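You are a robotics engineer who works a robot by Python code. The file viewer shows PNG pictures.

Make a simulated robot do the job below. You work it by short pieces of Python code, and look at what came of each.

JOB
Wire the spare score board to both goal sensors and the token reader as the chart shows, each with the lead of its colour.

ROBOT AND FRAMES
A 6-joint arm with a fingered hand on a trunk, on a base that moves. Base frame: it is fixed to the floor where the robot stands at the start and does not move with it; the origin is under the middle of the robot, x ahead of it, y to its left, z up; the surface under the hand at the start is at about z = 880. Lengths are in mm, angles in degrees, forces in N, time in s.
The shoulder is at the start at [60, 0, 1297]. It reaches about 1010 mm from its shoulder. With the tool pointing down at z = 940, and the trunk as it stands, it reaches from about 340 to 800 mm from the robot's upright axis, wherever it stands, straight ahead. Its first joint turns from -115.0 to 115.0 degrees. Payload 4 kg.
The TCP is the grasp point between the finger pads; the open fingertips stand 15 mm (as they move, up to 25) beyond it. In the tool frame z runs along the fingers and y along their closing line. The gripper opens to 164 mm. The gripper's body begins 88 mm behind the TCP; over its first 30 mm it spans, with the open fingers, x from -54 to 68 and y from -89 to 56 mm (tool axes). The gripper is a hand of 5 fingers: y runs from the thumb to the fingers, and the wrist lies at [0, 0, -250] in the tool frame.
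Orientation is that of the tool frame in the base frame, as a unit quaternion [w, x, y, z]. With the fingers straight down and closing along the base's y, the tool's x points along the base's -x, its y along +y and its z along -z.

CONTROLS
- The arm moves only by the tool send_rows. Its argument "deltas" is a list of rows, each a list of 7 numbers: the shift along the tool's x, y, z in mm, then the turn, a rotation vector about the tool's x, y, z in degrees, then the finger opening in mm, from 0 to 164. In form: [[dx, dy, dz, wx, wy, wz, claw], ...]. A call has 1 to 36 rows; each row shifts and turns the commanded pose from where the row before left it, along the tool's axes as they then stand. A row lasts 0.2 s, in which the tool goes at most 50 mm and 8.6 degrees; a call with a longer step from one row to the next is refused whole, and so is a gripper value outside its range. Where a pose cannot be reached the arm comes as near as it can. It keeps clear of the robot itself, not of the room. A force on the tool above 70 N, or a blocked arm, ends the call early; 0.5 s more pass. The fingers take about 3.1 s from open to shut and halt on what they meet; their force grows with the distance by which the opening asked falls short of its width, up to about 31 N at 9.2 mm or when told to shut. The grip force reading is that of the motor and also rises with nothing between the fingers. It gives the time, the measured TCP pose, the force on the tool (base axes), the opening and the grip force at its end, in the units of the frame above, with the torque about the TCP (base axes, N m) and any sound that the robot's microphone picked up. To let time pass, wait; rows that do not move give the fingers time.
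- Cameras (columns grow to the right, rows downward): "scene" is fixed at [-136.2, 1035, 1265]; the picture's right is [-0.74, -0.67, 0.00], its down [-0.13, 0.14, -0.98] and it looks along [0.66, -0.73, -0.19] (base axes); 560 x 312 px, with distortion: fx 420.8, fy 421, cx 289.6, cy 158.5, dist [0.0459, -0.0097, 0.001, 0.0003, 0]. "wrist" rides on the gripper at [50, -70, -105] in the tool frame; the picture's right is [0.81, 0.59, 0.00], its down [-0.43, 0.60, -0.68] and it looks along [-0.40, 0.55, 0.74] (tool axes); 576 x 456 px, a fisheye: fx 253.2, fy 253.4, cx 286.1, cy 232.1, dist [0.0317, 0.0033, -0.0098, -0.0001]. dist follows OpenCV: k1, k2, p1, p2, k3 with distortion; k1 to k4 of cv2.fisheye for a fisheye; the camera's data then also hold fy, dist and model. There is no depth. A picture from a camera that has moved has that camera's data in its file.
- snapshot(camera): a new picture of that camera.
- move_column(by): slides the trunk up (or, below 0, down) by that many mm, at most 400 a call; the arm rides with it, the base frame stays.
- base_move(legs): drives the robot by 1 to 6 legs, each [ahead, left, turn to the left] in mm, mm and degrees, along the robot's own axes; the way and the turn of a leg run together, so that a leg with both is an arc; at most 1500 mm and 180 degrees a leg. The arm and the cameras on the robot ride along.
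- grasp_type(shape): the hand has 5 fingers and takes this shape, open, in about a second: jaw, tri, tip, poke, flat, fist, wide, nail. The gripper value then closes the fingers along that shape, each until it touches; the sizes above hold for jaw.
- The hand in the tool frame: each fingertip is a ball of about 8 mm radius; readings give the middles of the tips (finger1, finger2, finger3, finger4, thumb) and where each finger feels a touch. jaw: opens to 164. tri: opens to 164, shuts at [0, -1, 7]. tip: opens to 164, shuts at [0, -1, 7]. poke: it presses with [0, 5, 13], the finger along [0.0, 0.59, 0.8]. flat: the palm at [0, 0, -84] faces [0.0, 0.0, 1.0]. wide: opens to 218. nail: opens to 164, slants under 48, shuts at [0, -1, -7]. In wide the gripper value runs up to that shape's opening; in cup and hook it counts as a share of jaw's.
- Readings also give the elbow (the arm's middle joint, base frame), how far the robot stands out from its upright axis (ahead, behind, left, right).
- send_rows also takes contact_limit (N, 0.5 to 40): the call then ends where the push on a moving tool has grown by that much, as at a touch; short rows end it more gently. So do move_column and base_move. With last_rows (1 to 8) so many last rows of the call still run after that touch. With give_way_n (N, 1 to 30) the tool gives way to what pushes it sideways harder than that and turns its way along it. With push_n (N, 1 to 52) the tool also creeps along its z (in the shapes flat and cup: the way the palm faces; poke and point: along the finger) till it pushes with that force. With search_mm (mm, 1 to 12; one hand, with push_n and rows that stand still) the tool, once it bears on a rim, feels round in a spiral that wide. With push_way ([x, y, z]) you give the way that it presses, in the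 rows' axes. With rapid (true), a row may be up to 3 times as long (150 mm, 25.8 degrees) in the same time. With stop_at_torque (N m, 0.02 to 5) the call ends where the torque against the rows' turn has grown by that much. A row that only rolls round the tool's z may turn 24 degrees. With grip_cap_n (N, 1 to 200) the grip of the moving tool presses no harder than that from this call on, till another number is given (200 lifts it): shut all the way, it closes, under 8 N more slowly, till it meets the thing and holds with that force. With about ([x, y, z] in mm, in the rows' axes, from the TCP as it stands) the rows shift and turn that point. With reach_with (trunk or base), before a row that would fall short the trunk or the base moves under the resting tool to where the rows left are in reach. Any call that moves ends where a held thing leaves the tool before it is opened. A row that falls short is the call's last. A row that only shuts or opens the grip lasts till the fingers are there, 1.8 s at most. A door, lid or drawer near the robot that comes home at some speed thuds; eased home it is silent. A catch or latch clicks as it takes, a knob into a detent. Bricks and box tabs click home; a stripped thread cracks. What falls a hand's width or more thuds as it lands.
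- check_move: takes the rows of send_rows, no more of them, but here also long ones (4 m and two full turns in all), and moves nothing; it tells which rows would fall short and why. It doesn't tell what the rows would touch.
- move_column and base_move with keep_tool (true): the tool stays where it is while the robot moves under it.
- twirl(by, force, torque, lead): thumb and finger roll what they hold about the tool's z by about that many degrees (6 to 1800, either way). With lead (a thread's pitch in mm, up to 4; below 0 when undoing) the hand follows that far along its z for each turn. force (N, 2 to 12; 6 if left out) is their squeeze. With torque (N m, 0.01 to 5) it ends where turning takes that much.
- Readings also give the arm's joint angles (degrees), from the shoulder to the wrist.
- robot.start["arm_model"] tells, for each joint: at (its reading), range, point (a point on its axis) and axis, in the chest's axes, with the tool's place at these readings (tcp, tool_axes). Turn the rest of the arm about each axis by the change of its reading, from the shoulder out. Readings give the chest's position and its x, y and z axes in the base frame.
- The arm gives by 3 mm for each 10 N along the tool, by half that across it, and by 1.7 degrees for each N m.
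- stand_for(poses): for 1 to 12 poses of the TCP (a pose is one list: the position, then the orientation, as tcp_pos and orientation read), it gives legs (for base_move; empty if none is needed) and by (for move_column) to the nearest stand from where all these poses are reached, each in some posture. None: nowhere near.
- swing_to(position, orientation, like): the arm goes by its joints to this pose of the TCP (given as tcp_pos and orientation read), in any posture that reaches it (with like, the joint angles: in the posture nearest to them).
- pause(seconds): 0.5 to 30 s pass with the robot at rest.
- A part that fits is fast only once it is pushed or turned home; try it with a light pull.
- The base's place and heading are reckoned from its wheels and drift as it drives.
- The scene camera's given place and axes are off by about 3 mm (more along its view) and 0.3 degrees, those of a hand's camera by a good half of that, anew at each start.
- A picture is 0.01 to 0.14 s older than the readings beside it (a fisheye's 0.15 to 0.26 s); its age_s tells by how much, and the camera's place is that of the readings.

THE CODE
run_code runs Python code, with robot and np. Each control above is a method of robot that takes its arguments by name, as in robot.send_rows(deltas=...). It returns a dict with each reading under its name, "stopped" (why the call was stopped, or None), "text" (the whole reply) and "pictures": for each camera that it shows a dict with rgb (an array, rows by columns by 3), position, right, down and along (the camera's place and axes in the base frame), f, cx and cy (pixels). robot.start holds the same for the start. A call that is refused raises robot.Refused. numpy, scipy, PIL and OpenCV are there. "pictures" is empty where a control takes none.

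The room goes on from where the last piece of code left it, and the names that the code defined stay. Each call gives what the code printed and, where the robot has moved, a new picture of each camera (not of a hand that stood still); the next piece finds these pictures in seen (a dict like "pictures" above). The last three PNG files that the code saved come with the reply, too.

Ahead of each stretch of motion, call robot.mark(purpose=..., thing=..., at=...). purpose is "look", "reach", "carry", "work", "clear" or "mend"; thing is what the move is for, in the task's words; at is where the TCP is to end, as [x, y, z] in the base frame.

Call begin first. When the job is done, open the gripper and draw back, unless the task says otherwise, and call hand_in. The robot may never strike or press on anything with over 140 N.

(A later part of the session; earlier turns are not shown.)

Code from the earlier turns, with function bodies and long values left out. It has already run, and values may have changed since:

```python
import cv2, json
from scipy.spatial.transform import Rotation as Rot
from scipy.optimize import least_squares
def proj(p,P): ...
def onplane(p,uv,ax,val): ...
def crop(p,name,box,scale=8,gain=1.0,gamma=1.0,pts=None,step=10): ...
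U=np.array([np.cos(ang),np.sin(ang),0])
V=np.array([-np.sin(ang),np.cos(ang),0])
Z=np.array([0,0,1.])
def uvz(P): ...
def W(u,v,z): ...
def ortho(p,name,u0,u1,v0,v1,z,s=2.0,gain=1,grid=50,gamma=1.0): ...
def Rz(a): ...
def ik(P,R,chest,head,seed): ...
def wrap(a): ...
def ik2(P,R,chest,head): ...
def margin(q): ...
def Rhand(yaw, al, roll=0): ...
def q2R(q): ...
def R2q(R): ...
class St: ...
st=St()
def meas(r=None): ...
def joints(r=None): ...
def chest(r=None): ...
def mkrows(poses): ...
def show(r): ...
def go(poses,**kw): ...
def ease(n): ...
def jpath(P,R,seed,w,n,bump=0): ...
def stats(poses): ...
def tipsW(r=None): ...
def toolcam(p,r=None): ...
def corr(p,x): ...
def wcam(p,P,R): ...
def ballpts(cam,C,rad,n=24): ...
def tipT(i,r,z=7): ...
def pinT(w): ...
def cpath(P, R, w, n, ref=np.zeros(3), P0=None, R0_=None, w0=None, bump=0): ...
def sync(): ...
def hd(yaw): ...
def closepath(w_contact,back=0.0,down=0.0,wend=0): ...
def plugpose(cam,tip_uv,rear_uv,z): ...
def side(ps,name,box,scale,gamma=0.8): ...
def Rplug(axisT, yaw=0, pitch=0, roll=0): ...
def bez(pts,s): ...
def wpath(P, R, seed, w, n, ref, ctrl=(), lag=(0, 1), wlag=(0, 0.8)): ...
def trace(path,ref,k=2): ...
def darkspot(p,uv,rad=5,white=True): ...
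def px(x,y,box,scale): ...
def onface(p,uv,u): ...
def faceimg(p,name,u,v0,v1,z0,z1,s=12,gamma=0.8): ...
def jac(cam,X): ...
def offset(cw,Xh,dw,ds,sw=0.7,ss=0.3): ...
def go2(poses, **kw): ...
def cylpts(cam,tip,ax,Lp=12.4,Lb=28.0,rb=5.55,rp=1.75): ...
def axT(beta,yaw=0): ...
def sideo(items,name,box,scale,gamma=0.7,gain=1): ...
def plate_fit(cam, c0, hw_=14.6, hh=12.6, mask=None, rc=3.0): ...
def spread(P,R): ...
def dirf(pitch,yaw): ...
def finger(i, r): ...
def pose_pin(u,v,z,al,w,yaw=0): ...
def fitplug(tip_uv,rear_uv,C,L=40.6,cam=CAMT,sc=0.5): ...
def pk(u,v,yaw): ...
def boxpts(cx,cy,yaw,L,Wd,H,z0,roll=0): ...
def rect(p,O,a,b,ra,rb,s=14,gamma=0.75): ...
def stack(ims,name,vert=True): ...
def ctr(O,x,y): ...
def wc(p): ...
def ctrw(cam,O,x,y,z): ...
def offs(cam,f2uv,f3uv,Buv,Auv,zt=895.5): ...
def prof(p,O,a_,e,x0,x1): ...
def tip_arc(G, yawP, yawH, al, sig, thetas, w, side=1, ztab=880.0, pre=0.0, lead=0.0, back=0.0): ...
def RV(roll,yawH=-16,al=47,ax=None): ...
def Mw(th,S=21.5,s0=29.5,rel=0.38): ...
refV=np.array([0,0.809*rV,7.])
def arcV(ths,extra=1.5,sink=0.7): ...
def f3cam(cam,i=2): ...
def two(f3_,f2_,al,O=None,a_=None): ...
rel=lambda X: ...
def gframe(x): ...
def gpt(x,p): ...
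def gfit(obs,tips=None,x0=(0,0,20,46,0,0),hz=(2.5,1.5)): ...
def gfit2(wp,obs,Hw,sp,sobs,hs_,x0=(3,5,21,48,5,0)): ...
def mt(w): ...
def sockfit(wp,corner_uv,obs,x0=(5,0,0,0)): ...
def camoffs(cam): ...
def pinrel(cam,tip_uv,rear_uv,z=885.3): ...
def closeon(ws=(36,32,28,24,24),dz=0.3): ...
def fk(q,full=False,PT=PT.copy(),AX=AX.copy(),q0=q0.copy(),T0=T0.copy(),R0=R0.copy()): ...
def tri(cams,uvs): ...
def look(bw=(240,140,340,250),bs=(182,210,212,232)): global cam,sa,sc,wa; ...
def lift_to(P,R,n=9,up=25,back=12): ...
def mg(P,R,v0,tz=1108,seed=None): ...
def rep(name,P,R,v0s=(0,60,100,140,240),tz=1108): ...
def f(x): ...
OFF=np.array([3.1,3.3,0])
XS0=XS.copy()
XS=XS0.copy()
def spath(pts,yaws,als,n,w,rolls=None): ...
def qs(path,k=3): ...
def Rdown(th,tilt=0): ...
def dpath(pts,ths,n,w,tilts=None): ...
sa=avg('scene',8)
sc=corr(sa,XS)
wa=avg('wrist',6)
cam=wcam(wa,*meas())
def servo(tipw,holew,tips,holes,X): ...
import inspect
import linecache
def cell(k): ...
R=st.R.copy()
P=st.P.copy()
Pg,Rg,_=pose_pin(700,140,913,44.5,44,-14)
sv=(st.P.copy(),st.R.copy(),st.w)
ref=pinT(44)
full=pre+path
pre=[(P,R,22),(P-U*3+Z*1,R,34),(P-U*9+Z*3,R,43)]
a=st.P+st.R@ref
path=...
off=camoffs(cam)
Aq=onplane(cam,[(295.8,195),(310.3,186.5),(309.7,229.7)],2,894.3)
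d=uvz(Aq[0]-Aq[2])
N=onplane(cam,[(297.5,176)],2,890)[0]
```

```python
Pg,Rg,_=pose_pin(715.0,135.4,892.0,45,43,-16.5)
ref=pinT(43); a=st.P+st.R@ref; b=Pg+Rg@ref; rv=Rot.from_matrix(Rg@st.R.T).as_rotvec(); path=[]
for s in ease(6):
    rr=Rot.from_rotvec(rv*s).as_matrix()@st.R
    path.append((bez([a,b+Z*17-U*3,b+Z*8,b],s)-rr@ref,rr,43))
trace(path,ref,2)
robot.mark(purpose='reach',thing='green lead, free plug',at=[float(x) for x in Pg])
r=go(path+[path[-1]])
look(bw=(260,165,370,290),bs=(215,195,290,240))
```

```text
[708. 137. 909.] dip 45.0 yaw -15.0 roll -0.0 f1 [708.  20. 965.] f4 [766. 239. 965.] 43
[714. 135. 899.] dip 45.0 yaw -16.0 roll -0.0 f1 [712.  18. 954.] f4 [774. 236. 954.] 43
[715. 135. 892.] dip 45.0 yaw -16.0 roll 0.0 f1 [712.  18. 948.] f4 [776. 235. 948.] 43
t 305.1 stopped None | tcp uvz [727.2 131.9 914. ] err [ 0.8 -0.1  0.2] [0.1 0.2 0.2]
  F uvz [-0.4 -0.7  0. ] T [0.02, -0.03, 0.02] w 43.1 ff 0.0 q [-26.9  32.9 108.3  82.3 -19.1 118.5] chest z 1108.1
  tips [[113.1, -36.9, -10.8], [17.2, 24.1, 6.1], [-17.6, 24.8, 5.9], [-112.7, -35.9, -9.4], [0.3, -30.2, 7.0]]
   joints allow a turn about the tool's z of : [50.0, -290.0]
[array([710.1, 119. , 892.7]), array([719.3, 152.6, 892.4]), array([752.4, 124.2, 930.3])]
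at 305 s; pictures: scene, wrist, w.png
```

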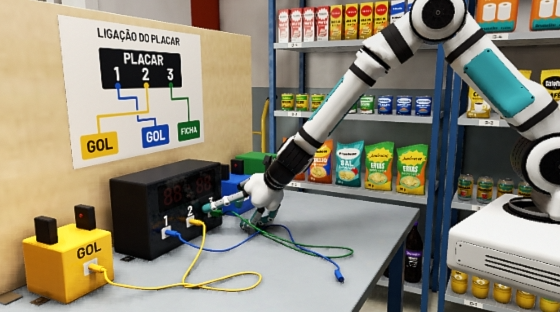

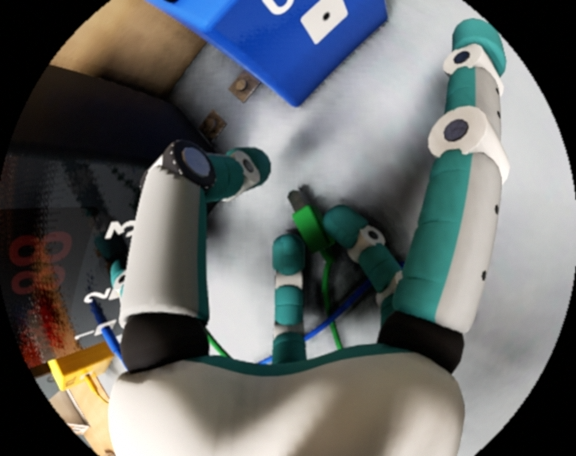

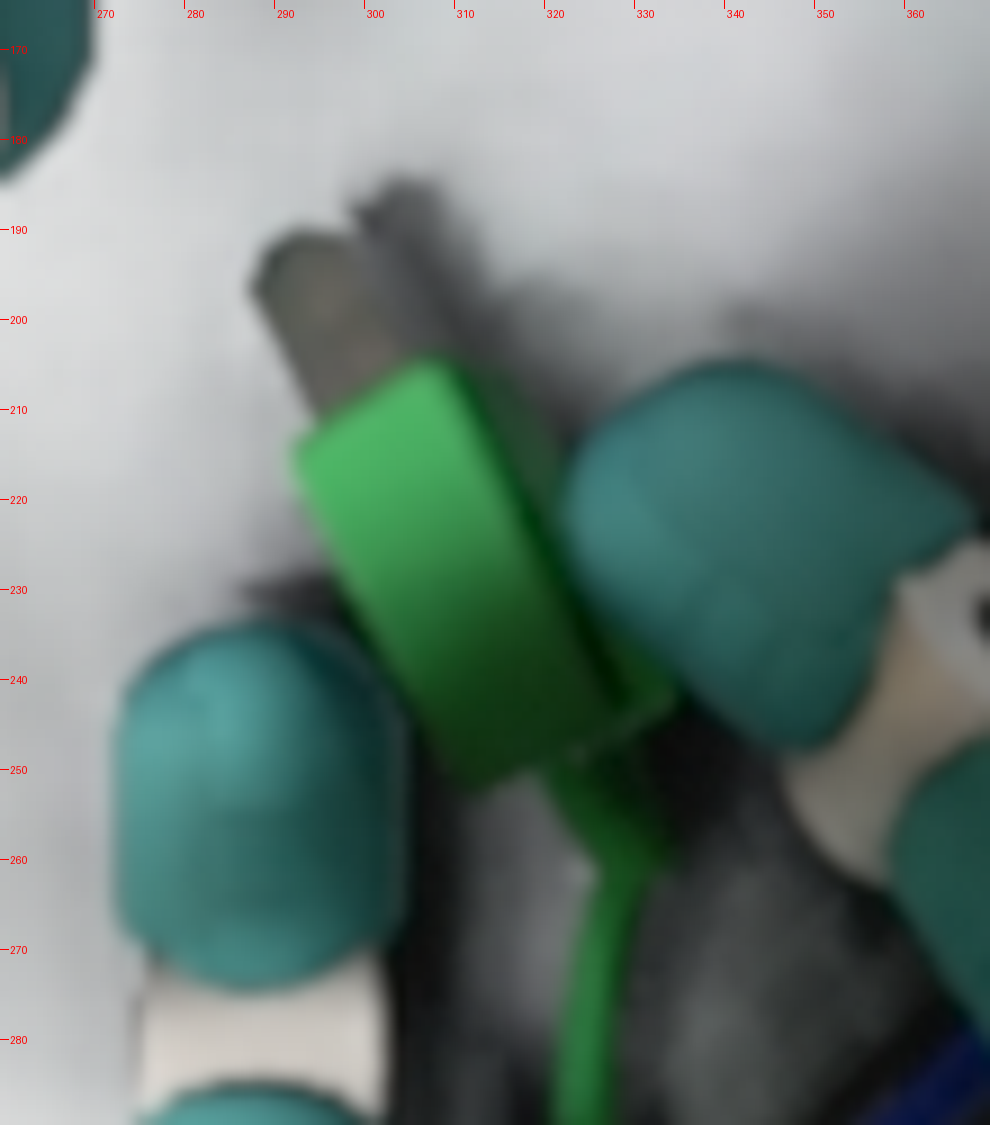

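```python
def grel(cam,px,z):
    Aq=onplane(cam,px,2,z); d=uvz(Aq[0]+Aq[1]-Aq[2]-Aq[3]); y_=np.degrees(np.arctan2(d[1],d[0])); a_=hd(y_); b_=np.cross(Z,a_); C=Aq.mean(0)
    off=camoffs(cam); T_=tipsW()+off
    print('centre',uvz(C).round(1),'yaw',round(y_,1),'len',(np.linalg.norm(d)/2).round(1),'wid',((Aq[0]+Aq[2]-Aq[1]-Aq[3])@b_/2).round(1),'f3',[round(float(x),1) for x in ((T_[2]-C)@a_,(T_[2]-C)@b_,T_[2][2])],'f2',[round(float(x),1) for x in ((T_[1]-C)@a_,(T_[1]-C)@b_,T_[1][2])])
    return C-off,y_
Cg,yg=grel(cam,[(291.7,213.7),(308,204),(311.5,253),(328.5,244)],894.3)
# joints along candidate end poses
c,h=chest()
for u_,v_,yw in [(705,-115,0),(705,-115,8),(700,-100,5),(690,-115,10)]:
    for al in (45,):
        P_,R_,_=pose_pin(u_,v_,891,al,29,yw); print(u_,v_,yw,ik2(P_,R_,c,h)[0].round(0),ik2(P_,R_,c,h)[1].round(0))
aPt=hd(0)
for ro in (-24.5,0,20):
    R_=RV(ro,8,47,aPt); P_=W(705,-115,900)-R_@refV; print(ro,ik2(P_,R_,c,h)[0].round(0),ik2(P_,R_,c,h)[1].round(0),'f4',uvz(P_+R_@tipT(3,119,-11)).round(0),'f1',uvz(P_+R_@tipT(0,119,-11)).round(0))
for al in (28,21,14):
    P_,R_,_=pose_pin(765,-115,935,al,22,3); print(al,ik2(P_,R_,c,h)[0].round(0),ik2(P_,R_,c,h)[1].round(0),'f4',uvz(P_+R_@tipT(3,119,-11)).round(0),'f1',uvz(P_+R_@tipT(0,119,-11)).round(0))
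```

```text
centre [718.6 132.3 894.3] yaw -14.6 len 26.9 wid 12.1 f3 [-5.1, 18.9, 892.4] f2 [-5.5, -15.9, 892.7]
705 -115 0 [  7.  35. 106. 104.  16.  60.] [   7.   35.  106.  -76.  -16. -120.]
705 -115 8 [  9.  36. 104.  90.  22.  65.] [   9.   36.  104.  -90.  -22. -115.]
700 -100 5 [  7.  34. 107.  99.  19.  60.] [   7.   34.  107.  -81.  -19. -120.]
690 -115 10 [ 10.  35. 106.  90.  24.  63.] [  10.   35.  106.  -90.  -24. -117.]
-24.5 [  -0.   33.  109. -168.    7.  -46.] [ -0.  33. 109.  12.  -7. 134.] f4 [714.  10. 896.] f1 [ 746. -194.  989.]
0 [  9.  35. 103.  81.  22.  74.] [   9.   35.  103.  -99.  -22. -106.] f4 [714.   1. 948.] f1 [ 746. -224.  948.]
20 [15. 41. 97. 77. 41. 88.] [  15.   41.   97. -103.  -41.  -92.] f4 [714. -23. 985.] f1 [ 746. -234.  908.]
28 [  7.  38. 103. 130.  31.  33.] [   7.   38.  103.  -50.  -31. -147.] f4 [768.  -2. 989.] f1 [ 779. -228.  989.]
21 [  8.  40. 106. 139.  40.  23.] [   8.   40.  106.  -41.  -40. -157.] f4 [761.  -2. 990.] f1 [ 773. -228.  990.]
14 [  9.  43. 107. 144.  50.  18.] [   9.   43.  107.  -36.  -50. -162.] f4 [754.  -2. 990.] f1 [ 766. -228.  990.]
at 305 s; pictures: none, as the robot has not moved
```

```python
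c,h=chest()
def qq(P_,R_,dv): 
    a_,b_,e=ik2(P_,R_,c+V*dv,h); return '%s m%d%s'%(a_.round(0).astype(int).tolist(),margin(a_),'' if e<1 else ' E%d'%e)
for dv in (0,70,140):
    print('--- v0',100+dv)
    for py in (-8,0,10):
        aPt=hd(py)
        print(' plug yaw',py,[qq(W(705,-115,900)-RV(ro,py+6,47,aPt)@refV,RV(ro,py+6,47,aPt),dv) for ro in (-24.5,0,12)])
    for al in (28,21,14):
        P_,R_,_=pose_pin(765,-115,935,al,22,0); print(' sG',al,qq(P_,R_,dv))
    for al in (44.5,38.5,23,13):
        P_,R_,_=pose_pin(745,39,930 if al<44 else 890,al,22,0); print(' sB',al,qq(P_,R_,dv))
    print(' now',qq(st.P,st.R,dv))
print(st.r['robot x, y, heading'], {k:st.r[k] for k in st.r if 'stand' in k})
```

```text
--- v0 100
 plug yaw -8 ['[-3, 33, 109, -123, 13, -81] m38', '[6, 34, 106, 94, 13, 71] m41', '[10, 36, 104, 88, 25, 82] m43']
 plug yaw 0 ['[-1, 33, 110, -160, 9, -52] m4', '[8, 35, 104, 84, 20, 74] m43', '[12, 38, 100, 79, 32, 84] m46']
 plug yaw 10 ['[3, 33, 110, 140, 10, -2] m23', '[11, 37, 100, 74, 28, 74] m46', '[14, 41, 95, 70, 40, 84] m41']
 sG 28 [6, 38, 104, 137, 29, 28] m26
 sG 21 [7, 40, 107, 145, 39, 20] m18
 sG 14 [7, 42, 108, 150, 49, 15] m14
 sB 44.5 [-11, 35, 106, 154, 8, 22] m9
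 sB 38.5 [-11, 31, 110, 162, 13, 14] m1
 sB 23 [-10, 34, 117, 172, 38, 4] m-7
 sB 13 [-10, 39, 119, 173, 54, 3] m-9
 now [-27, 33, 108, -98, 19, -61] m38
--- v0 170
 plug yaw -8 ['[4, 36, 105, -137, 8, -72] m26', '[13, 37, 100, 80, 18, 81] m47', '[17, 40, 96, 77, 30, 89] m50']
 plug yaw 0 ['[7, 35, 105, 160, 7, -17] m3', '[15, 39, 97, 74, 25, 80] m49', '[18, 42, 92, 71, 37, 88] m44']
 plug yaw 10 ['[10, 36, 104, 112, 13, 21] m42', '[17, 41, 93, 67, 34, 77] m47', '[20, 46, 86, 64, 45, 88] m35']
 sG 28 [13, 41, 98, 123, 30, 39] m40
 sG 21 [14, 43, 100, 133, 39, 28] m30
 sG 14 [14, 45, 101, 139, 48, 22] m24
 sB 44.5 [-3, 36, 104, 122, 10, 49] m42
 sB 38.5 [-3, 32, 108, 137, 15, 34] m27
 sB 23 [-2, 35, 115, 159, 38, 11] m5
 sB 13 [-1, 39, 117, 162, 54, 7] m1
 now [-19, 32, 110, -111, 15, -54] m37
--- v0 240
 plug yaw -8 ['[11, 39, 99, -172, 3, -43] m-7', '[19, 42, 91, 69, 23, 88] m55', '[22, 45, 87, 69, 35, 94] m46']
 plug yaw 0 ['[13, 39, 98, 112, 8, 26] m48', '[20, 44, 88, 65, 30, 85] m50', '[24, 48, 82, 64, 42, 93] m38']
 plug yaw 10 ['[17, 40, 97, 91, 16, 38] m50', '[22, 47, 83, 60, 39, 81] m41', '[25, 52, 74, 58, 52, 91] m29']
 sG 28 [19, 46, 89, 110, 32, 49] m48
 sG 21 [20, 47, 92, 122, 40, 37] m41
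 sG 14 [20, 50, 93, 129, 48, 29] m33
 sB 44.5 [4, 39, 100, 100, 14, 65] m46
 sB 38.5 [5, 34, 104, 116, 18, 49] m42
 sB 23 [6, 37, 111, 146, 38, 19] m17
 sB 13 [7, 41, 112, 152, 53, 12] m11
 now [-11, 32, 110, -128, 11, -44] m36
[-25.2, 93.2, -0.0] {'stands out': [726.0, 334.0, 356.0, 308.0]}
at 305 s; pictures: none, as the robot has not moved
```

```python
G=st.P+st.R@pinT(43); R_=Rhand(-15.5,45); aG=hd(-15); bG=np.cross(Z,aG)
G1=G-bG*1.3-Z*1.9+aG*0.8
robot.mark(purpose='reach',thing='green lead, free plug',at=[float(x) for x in G1-R_@pinT(31)])
path=[(G+(G1-G)*k-R_@pinT(max(w_,31)),R_,w_) for k,w_ in [(0.5,40),(1,36),(1,32),(1,28.6),(1,28.6),(1,28.6)]]
r=go(path)
look(bw=(260,165,370,290),bs=(215,195,290,240))
```

```text
t 307.0 stopped None | tcp uvz [724.4 132.2 908.5] err [0.8 0.5 0. ] [-0.1  0.4  0.1]
  F uvz [-0.   0.3 -0.9] T [-0.01, 0.01, -0.02] w 29.2 ff 0.1 q [-26.8  33.1 109.   78.9 -18.6 121.2] chest z 1108.1
  tips [[101.9, -33.7, 0.1], [14.4, 13.8, 5.1], [-13.4, 14.5, 4.9], [-96.7, -32.5, 1.1], [0.5, -15.2, 3.3]]
   mean force : [0.04, 0.57, 0.3]
   touch : [None, [7.0, 14.6, 5.4], [-6.7, 14.8, 5.0], None, None]
   joints allow a turn about the tool's z of : [50.0, -290.0]
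[array([714.5, 120. , 895.2]), array([721.3, 146.9, 894.8]), array([736.9, 128.2, 916.8])]
at 307 s; pictures: scene, wrist, w.png
```

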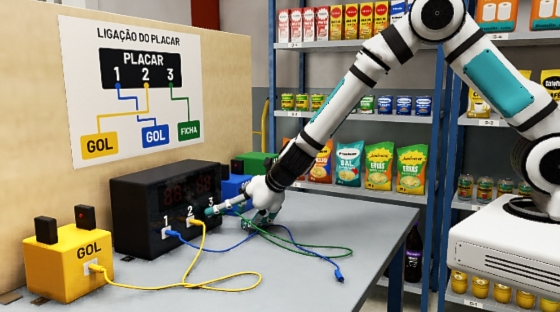

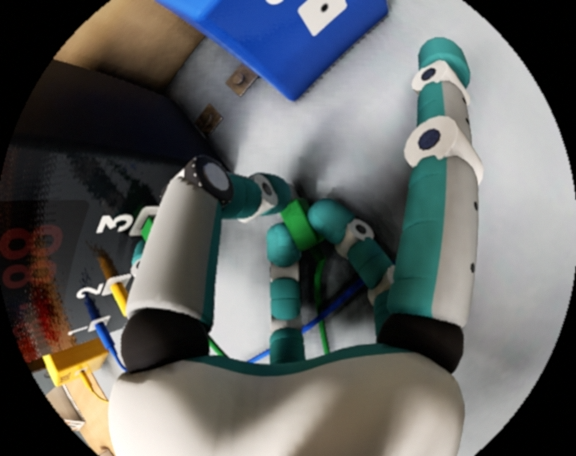

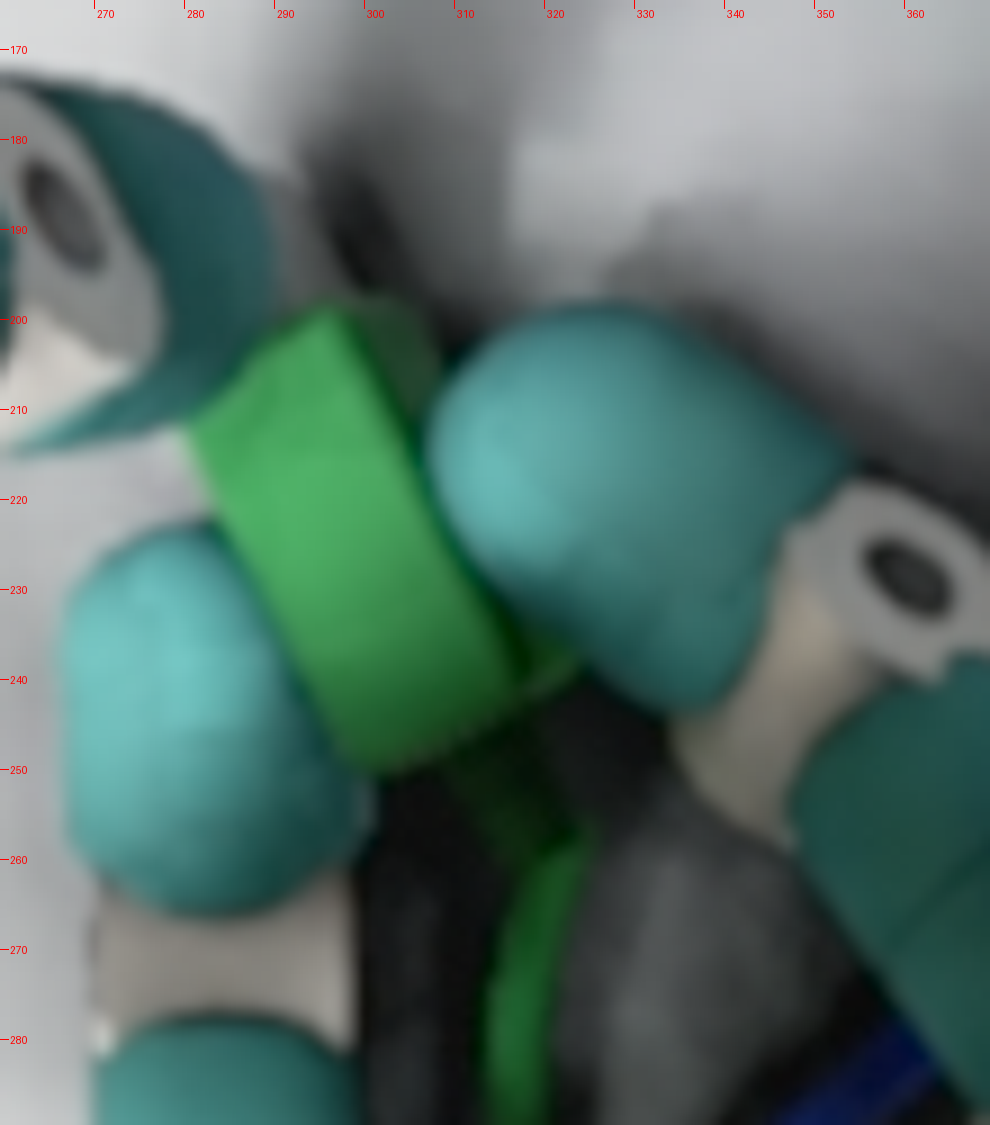

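```python
ref=np.array([0,15.,5.5]); a=st.P+st.R@ref; print(uvz(a).round(1))
Re=Rhand(9,45); b=W(706,-112,897); Pe=b-Re@ref
path=wpath(Pe,Re,np.array([9,35,104,100,19,60.]),28.6,15,ref,ctrl=[a+Z*16-U*6,W(700,60,905),W(700,-60,905),b+Z*8+V*10])
stats(path)
for p,rr,w_ in path: print(uvz(p+rr@ref).round(0),'dip',np.degrees(np.arcsin(-rr[2,2])).round(0),'yaw',np.degrees(np.arctan2(rr[:,2]@V,rr[:,2]@U)).round(0),'roll',np.degrees(np.arcsin(rr[2,0])).round(0),'f4',uvz(p+rr@np.array([-96.7,-32.5,1.1])).round(0),uvz(p+rr@tipT(3,119,-11)).round(0),'f1',uvz(p+rr@np.array([101.9,-33.7,0.1])).round(0))
qs(path,2)
print(robot.check_move(deltas=mkrows(path))['text'][:60])
```

```text
[717.1 133.5 894. ]
q [-27.  33. 109.  78. -19. 122.] -> [  9.  36. 104.  89.  23.  66.] margin 43 0.0
least margin 36
n 15 max step 32.9 2.9
[717. 133. 895.] dip 45.0 yaw -15.0 roll 0.0 f4 [771. 219. 931.] [770. 236. 943.] f1 [720.  27. 933.]
[716. 132. 897.] dip 46.0 yaw -14.0 roll 0.0 f4 [768. 219. 933.] [767. 236. 945.] f1 [722.  26. 936.]
[714. 125. 900.] dip 47.0 yaw -12.0 roll 0.0 f4 [764. 214. 936.] [762. 231. 947.] f1 [724.  20. 938.]
[711. 110. 903.] dip 48.0 yaw -10.0 roll 1.0 f4 [758. 200. 937.] [756. 217. 949.] f1 [726.   4. 941.]
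[708.  85. 905.] dip 49.0 yaw -8.0 roll 1.0 f4 [753. 177. 938.] [750. 194. 950.] f1 [728. -20. 942.]
[705.  55. 905.] dip 50.0 yaw -6.0 roll 0.0 f4 [749. 148. 939.] [746. 165. 951.] f1 [728. -50. 942.]
[704.  22. 905.] dip 50.0 yaw -5.0 roll 0.0 f4 [746. 116. 939.] [743. 133. 951.] f1 [729. -82. 941.]
[703. -11. 905.] dip 50.0 yaw -3.0 roll -0.0 f4 [743.  84. 939.] [739. 100. 951.] f1 [ 731. -115.  940.]
[703. -42. 904.] dip 50.0 yaw -2.0 roll -0.0 f4 [740.  54. 939.] [736.  70. 951.] f1 [ 733. -145.  939.]
[704. -68. 904.] dip 49.0 yaw 0.0 roll -0.0 f4 [737.  28. 939.] [732.  44. 951.] f1 [ 736. -171.  939.]
[705. -89. 902.] dip 48.0 yaw 3.0 roll -0.0 f4 [733.   9. 938.] [728.  25. 950.] f1 [ 741. -190.  938.]
[ 705. -103.  900.] dip 47.0 yaw 5.0 roll -0.0 f4 [729.  -4. 937.] [722.  12. 949.] f1 [ 746. -202.  937.]
[ 706. -109.  899.] dip 46.0 yaw 7.0 roll -0.0 f4 [725.  -9. 935.] [717.   6. 947.] f1 [ 749. -206.  936.]
[ 706. -111.  897.] dip 45.0 yaw 9.0 roll -0.0 f4 [722. -11. 934.] [714.   4. 946.] f1 [ 752. -208.  936.]
[ 706. -112.  897.] dip 45.0 yaw 9.0 roll 0.0 f4 [721. -12. 934.] [713.   4. 945.] f1 [ 752. -208.  935.]
[-26.  33. 109.  78. -17. 120.] 38 0.0
[-22.  31. 110.  80. -11. 112.] 37 0.0
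[-15.  29. 111.  82.  -3. 102.] 36 0.0
[ -6.  30. 110.  84.   4.  92.] 37 0.0
[  1.  32. 108.  86.  11.  82.] 39 0.0
[  7.  34. 105.  88.  19.  72.] 42 0.0
[  9.  36. 104.  89.  23.  67.] 43 0.0
[  9.  36. 104.  89.  23.  66.] 43 0.0
least 36
every row is in reach
fingertips at the last pose, as now be
at 307 s; pictures: scene, wrist
```

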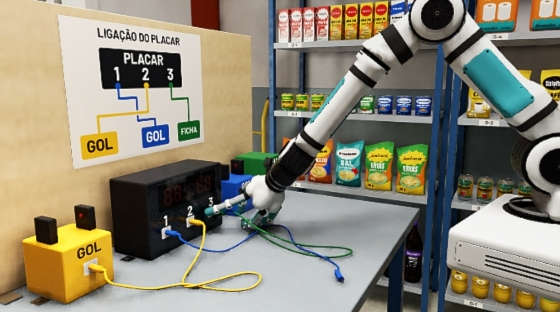

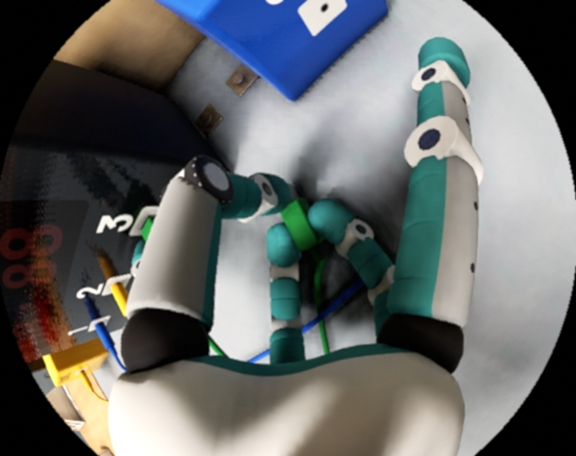

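```python
path=wpath(Pe,Re,np.array([9,35,104,100,19,60.]),28.6,17,ref,ctrl=[a+Z*34+V*6,a+Z*30-U*10+V*10,W(700,60,912),W(700,-60,903),b+Z*6+V*12],lag=(0.1,1))
stats(path)
for p,rr,w_ in path[:9]: print(uvz(p+rr@ref).round(0),'dip',np.degrees(np.arcsin(-rr[2,2])).round(0),'yaw',np.degrees(np.arctan2(rr[:,2]@V,rr[:,2]@U)).round(0),'roll',np.degrees(np.arcsin(rr[2,0])).round(0),'f4',uvz(p+rr@np.array([-96.7,-32.5,1.1])).round(0))
qs(path,3)
```

```text
q [-27.  33. 109.  78. -19. 122.] -> [  9.  36. 104.  89.  23.  66.] margin 43 0.0
least margin 35
n 17 max step 33.7 2.7
[717. 134. 896.] dip 45.0 yaw -15.0 roll -0.0 f4 [772. 219. 933.]
[717. 135. 901.] dip 45.0 yaw -15.0 roll -0.0 f4 [772. 220. 938.]
[716. 135. 907.] dip 44.0 yaw -15.0 roll -0.0 f4 [771. 220. 945.]
[715. 134. 913.] dip 44.0 yaw -14.0 roll -0.0 f4 [767. 220. 951.]
[712. 125. 917.] dip 45.0 yaw -12.0 roll -0.0 f4 [762. 214. 954.]
[709. 110. 918.] dip 47.0 yaw -10.0 roll 0.0 f4 [757. 200. 953.]
[707.  87. 917.] dip 48.0 yaw -8.0 roll 0.0 f4 [752. 179. 951.]
[705.  58. 914.] dip 49.0 yaw -6.0 roll 0.0 f4 [747. 152. 948.]
[704.  26. 911.] dip 50.0 yaw -3.0 roll 0.0 f4 [742. 120. 945.]
[-27.  32. 110.  78. -19. 122.] 37 0.0
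[-22.  29. 111.  80. -11. 112.] 36 0.0
[-10.  29. 111.  83.   1.  95.] 36 0.0
[  3.  32. 107.  87.  15.  77.] 40 0.0
[  8.  35. 104.  89.  22.  67.] 43 0.0
[  9.  36. 104.  89.  23.  66.] 43 0.0
least 35
at 307 s; pictures: none, as the robot has not moved
```

```python
robot.mark(purpose='carry',thing='green lead, free plug, to the front of the token reader',at=[float(x) for x in Pe])
r=go(path)
look(bw=(250,120,380,300),bs=(235,165,310,225))
crop(sa,'s.png',(200,165,370,285),scale=7,gamma=0.7)
```

```text
t 311.2 stopped None | tcp uvz [ 715.  -111.   911.6] err [ 2.4 -0.1  0.1] [ 0.1  0.4 -0.3]
  F uvz [-0.8 -0.1 -0.9] T [-0.01, 0.0, -0.03] w 28.2 ff 0.1 q [  9.   35.5 104.   88.   23.1  67.2] chest z 1108.3
  tips [[110.6, -36.4, -8.1], [12.7, 18.3, 7.2], [-12.4, 17.9, 6.1], [-107.5, -34.5, -6.9], [0.1, -21.5, 6.9]]
   touch : [None, [7.4, 18.0, 7.2], [-6.7, 18.1, 6.1], None, None]
   joints allow a turn about the tool's z of : [100.0, -240.0]
[array([ 709.1, -124.7,  893.5]), array([ 704.8, -100. ,  894.7]), array([ 735. , -108.1,  921.8])]
at 311 s; pictures: scene, wrist, w.png, s.png
```

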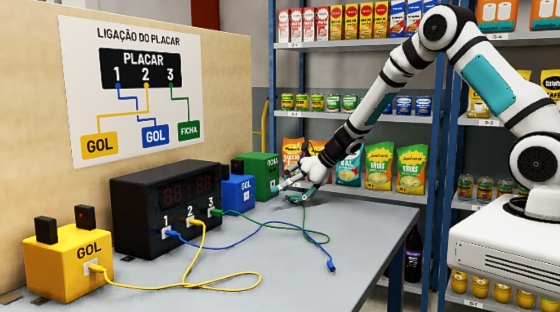

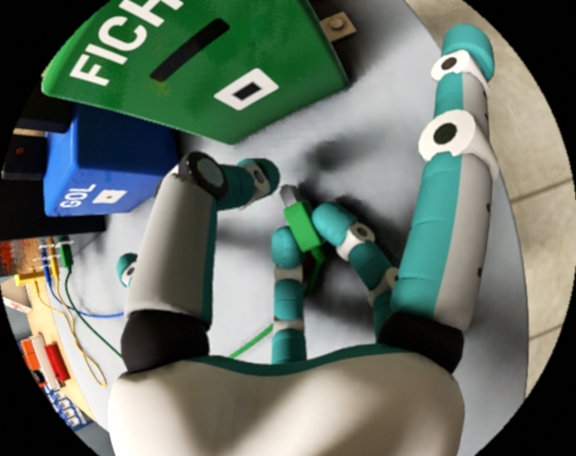

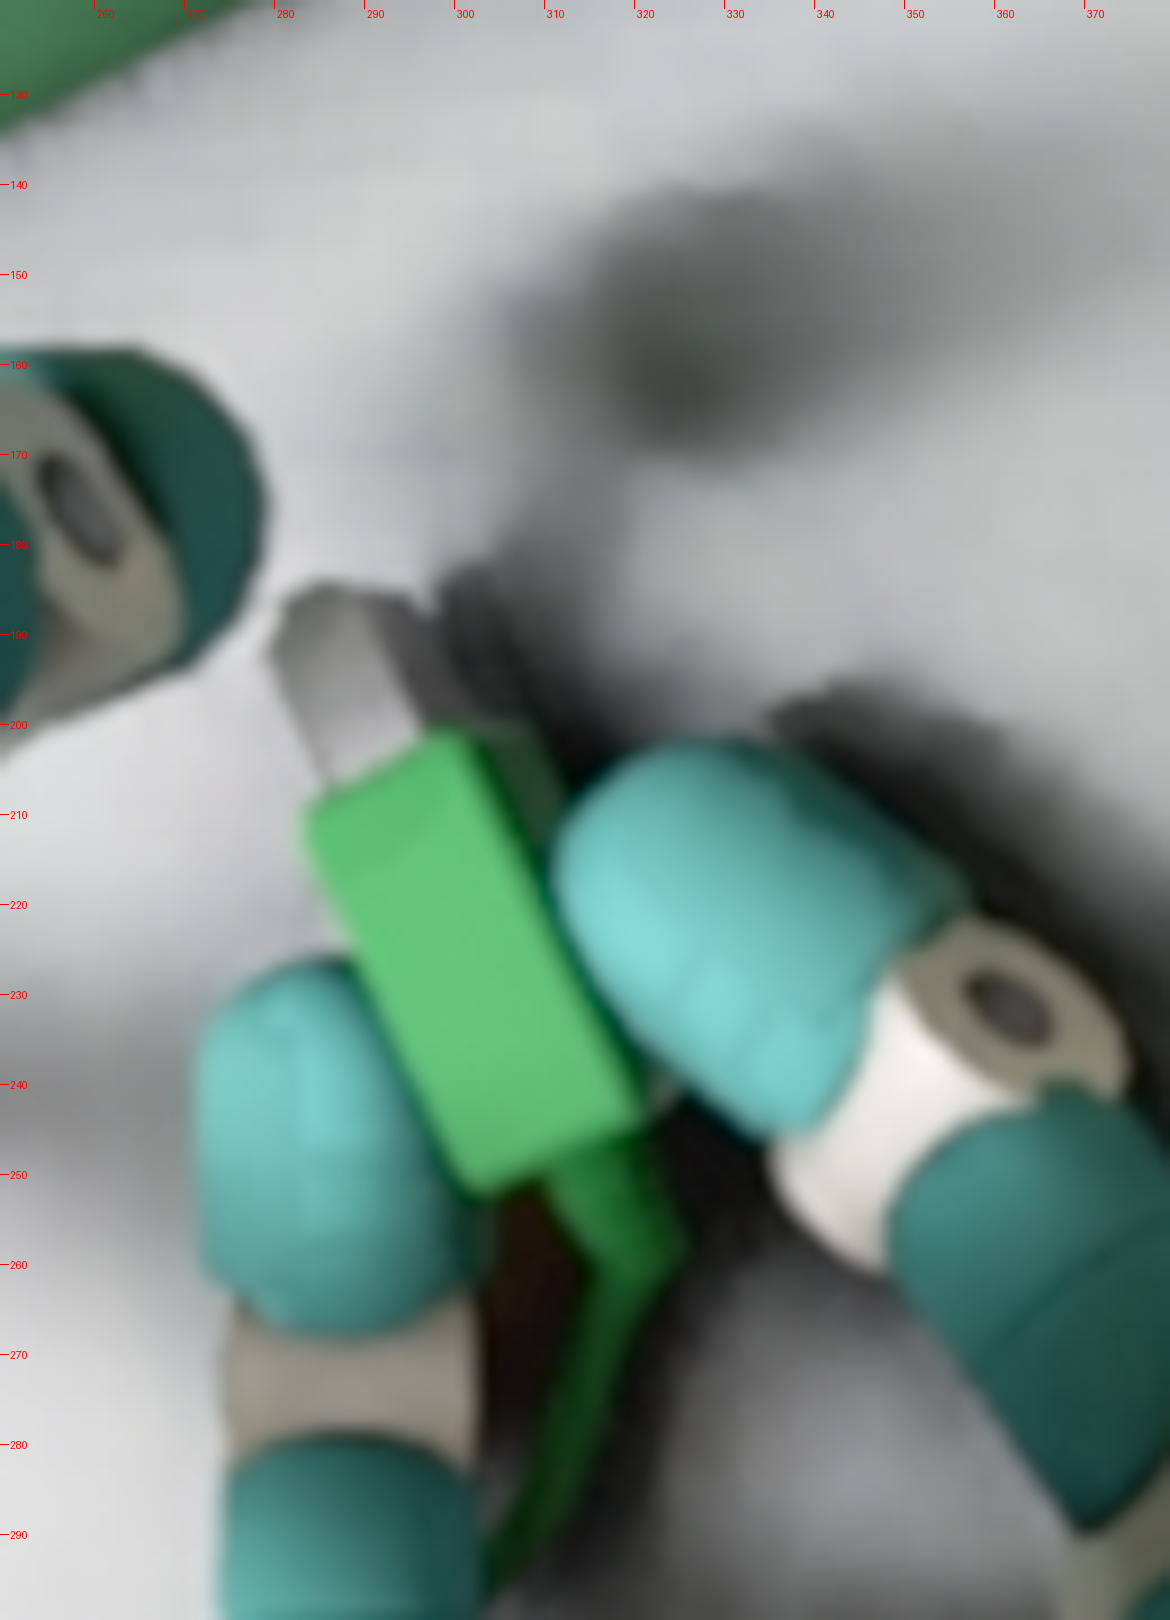

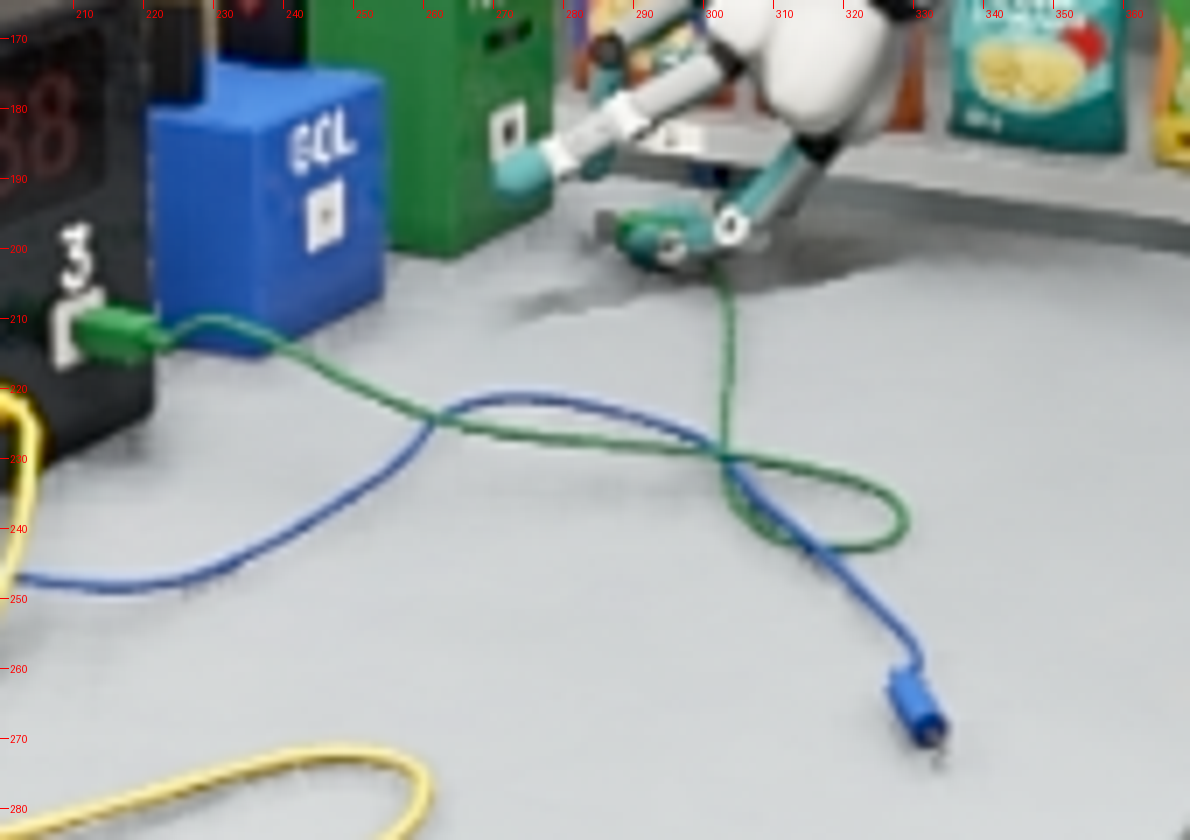

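```python
R_=st.R.copy(); P0=st.P.copy()
r=go2([(P0-Z*d,R_,28.6) for d in (1.2,2.4,3.4,4.2)],contact_limit=3)
G=st.P+st.R@pinT(29)
path=[(G+Z*dz-R_@pinT(w_),R_,w_) for w_,dz in [(34,0),(39,0.3),(42,1.5),(42,6),(42,12),(42,16),(42,17)]]
r=go(path)
look(bw=(250,120,380,300),bs=(235,165,310,225))
wb=wa; Pb,Rb=meas()
```

```text
t 312.7 stopped None | tcp uvz [ 712.1 -111.5  908. ] err [-0.5 -0.6  0.7] [ 0.1  0.4 -0.3]
  F uvz [-0.2  0.1 -1. ] T [-0.01, -0.01, 0.0] w 27.7 ff 0.1 q [  9.   36.  104.   89.   23.1  66.1] chest z 1108.3
  tips [[110.6, -36.4, -8.1], [13.8, 17.8, 7.0], [-13.6, 18.2, 6.6], [-107.5, -34.5, -6.9], [0.1, -21.5, 6.9]]
   touch : [None, [7.8, 18.0, 7.4], [-7.3, 18.6, 6.4], None, None]
   joints allow a turn about the tool's z of : [100.0, -240.0]
t 314.7 stopped None | tcp uvz [ 716.2 -109.4  926.5] err [-0.1  1.  -1.5] [ 0.1  0.4 -0.3]
  F uvz [0.1 0.9 0.9] T [0.0, -0.02, -0.01] w 43.4 ff 0.0 q [  8.7  34.2 103.5  83.8  23.1  72.1] chest z 1108.3
  tips [[110.6, -36.4, -8.1], [16.8, 23.9, 7.2], [-16.9, 24.1, 6.3], [-107.5, -34.5, -6.9], [0.2, -29.5, 5.5]]
   joints allow a turn about the tool's z of : [100.0, -240.0]
[array([ 707. , -127.7,  904.5]), array([701.1, -94.5, 905.1]), array([ 740.8, -105.9,  943.3])]
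at 315 s; pictures: scene, wrist, w.png
```

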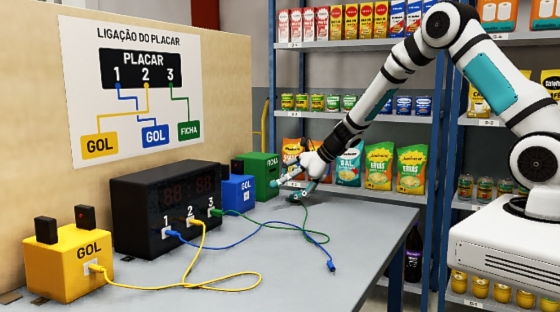

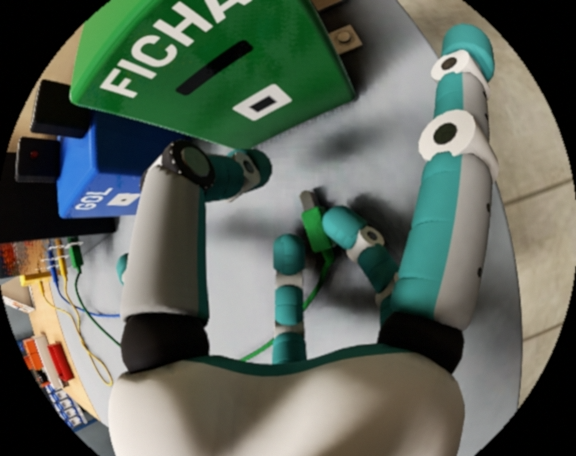

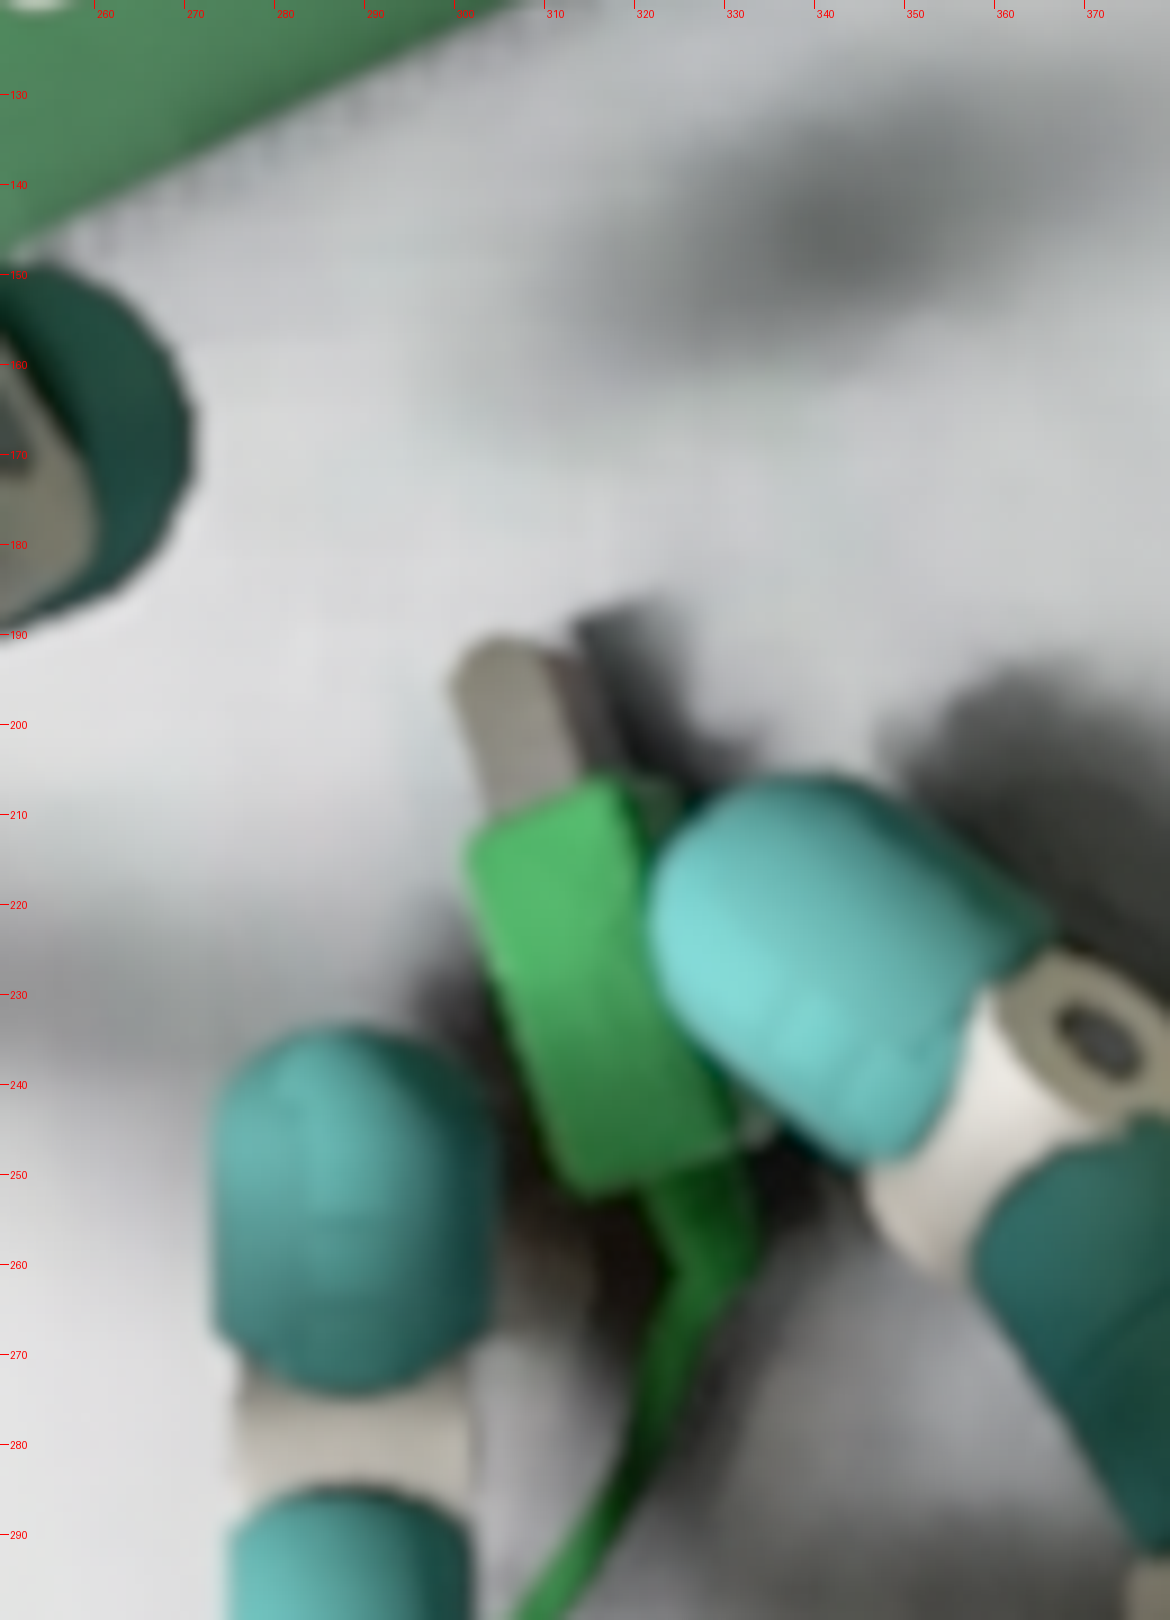

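```python
hits=[k for k in range(240) if 'code%d'%k in linecache.cache and ('calcOpticalFlow' in cell(k) or 'OFF=' in cell(k)) and 'hits' not in cell(k)]
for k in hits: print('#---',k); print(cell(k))
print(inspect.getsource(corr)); print(XS,XS0,OFF)
Cg,yg=grel(cam,[(300.7,212.7),(316.5,205.3),(313,253.3),(331.5,247.3)],894.3)
```

```text
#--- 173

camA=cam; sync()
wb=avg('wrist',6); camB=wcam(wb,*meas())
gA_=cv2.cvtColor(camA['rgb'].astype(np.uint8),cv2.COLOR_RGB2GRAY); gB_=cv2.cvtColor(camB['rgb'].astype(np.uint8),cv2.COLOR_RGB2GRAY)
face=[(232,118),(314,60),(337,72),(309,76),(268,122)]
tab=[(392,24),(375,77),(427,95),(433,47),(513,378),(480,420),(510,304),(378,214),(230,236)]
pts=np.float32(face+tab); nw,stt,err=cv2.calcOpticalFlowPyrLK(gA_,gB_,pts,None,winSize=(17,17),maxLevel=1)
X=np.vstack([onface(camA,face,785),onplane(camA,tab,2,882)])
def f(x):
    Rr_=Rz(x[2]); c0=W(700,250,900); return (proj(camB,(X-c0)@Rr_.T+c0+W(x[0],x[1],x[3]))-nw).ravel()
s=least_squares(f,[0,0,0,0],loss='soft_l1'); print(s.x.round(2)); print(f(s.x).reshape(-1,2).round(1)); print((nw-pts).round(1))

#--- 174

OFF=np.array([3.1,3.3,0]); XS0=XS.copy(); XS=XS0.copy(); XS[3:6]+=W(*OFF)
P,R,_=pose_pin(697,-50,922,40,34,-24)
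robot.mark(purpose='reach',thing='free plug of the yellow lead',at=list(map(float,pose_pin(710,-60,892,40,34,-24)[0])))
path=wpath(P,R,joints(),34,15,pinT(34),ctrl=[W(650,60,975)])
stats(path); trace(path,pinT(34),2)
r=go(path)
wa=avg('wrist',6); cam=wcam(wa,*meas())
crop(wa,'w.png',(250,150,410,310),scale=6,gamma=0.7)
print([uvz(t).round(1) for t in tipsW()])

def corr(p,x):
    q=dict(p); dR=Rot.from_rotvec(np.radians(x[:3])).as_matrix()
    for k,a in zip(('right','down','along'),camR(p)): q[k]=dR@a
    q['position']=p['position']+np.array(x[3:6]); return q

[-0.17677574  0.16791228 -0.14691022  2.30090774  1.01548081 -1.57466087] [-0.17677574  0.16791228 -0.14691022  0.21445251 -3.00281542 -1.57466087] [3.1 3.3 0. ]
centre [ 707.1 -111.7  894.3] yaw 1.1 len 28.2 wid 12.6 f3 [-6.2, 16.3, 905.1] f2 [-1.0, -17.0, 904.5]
at 315 s; pictures: none, as the robot has not moved
```

```python
print([uvz(x).round(0) for x in onplane(sc,[(327.3,261),(332,273.5)],2,885)])
camA=cam; sA=sc
robot.mark(purpose='reach',thing='green lead, free plug: stand for rolling it flat',at=[float(x) for x in meas()[0]])
r=robot.base_move(legs=[[float(V[0]*140),float(V[1]*140),0]],keep_tool=True); st.r=r; show(r); print(r['robot x, y, heading'])
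look(bw=(250,120,380,300),bs=(235,165,310,225))
camB=cam
gA_=cv2.cvtColor(camA['rgb'].astype(np.uint8),cv2.COLOR_RGB2GRAY); gB_=cv2.cvtColor(camB['rgb'].astype(np.uint8),cv2.COLOR_RGB2GRAY)
face=[(234,104),(272,85),(290,99),(252,120),(180,88),(247,46),(120,82),(160,48),(210,20)]
tab=[(355,96),(346,38),(360,44)]
top=[(301,213),(313,253)]
pts=np.float32(face+tab+top); nw,stt,err=cv2.calcOpticalFlowPyrLK(gA_,gB_,pts,None,winSize=(17,17),maxLevel=1)
X=np.vstack([onface(camA,face,789),onplane(camA,tab,2,882),onplane(camA,top,2,894.3)])
def f_(x):
    Rr_=Rz(x[2]); c0=W(750,-115,900); return (proj(camB,(X-c0)@Rr_.T+c0+W(x[0],x[1],x[3]))-nw).ravel()
s_=least_squares(f_,[0,0,0,0],loss='soft_l1'); print(s_.x.round(2)); print(f_(s_.x).reshape(-1,2).round(1).tolist()); print((nw-pts).round(1).tolist())
```

```text
[array([448., 257., 885.]), array([419., 306., 885.])]
t 318.3 stopped None | tcp uvz [ 714.5 -110.   927.3] err [-1.8  0.3 -0.7] [-0.2  0.  -0.4]
  F uvz [-0.4  0.  -0.8] T [0.03, 0.01, 0.02] w 43.4 ff 0.1 q [20.9 43.  87.7 66.9 33.1 81.2] chest z 1108.4
  tips [[110.6, -36.4, -8.1], [16.8, 23.9, 7.2], [-16.9, 24.1, 6.3], [-107.5, -34.5, -6.9], [0.2, -29.5, 5.5]]
[-66.5, 232.1, -0.2]
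[array([ 705.3, -128.5,  905.4]), array([699.5, -95.3, 905.8]), array([ 739. , -106.4,  944.2])]
[-0.02 -0.53  0.24  0.34]
[[-0.2, 0.2], [0.2, -0.1], [0.1, 0.3], [-0.1, 0.5], [0.1, -0.1], [0.1, -0.1], [-0.3, -0.3], [-0.1, -0.3], [0.2, -0.2], [-1.3, 1.4], [-0.0, 0.3], [-0.0, 0.1], [0.1, -0.8], [0.2, 0.2]]
[[-0.20000000298023224, -1.7000000476837158], [-0.800000011920929, -1.399999976158142], [-1.0, -1.5], [-0.5, -1.7000000476837158], [0.4000000059604645, -2.0], [-0.10000000149011612, -1.5], [1.5, -2.5], [1.5, -2.0999999046325684], [0.800000011920929, -1.5], [-0.30000001192092896, -2.4000000953674316], [-1.7000000476837158, -0.4000000059604645], [-1.7999999523162842, -0.30000001192092896], [-0.8999999761581421, -1.2999999523162842], [-0.800000011920929, -2.5]]
at 318 s; pictures: scene, wrist, w.png
```

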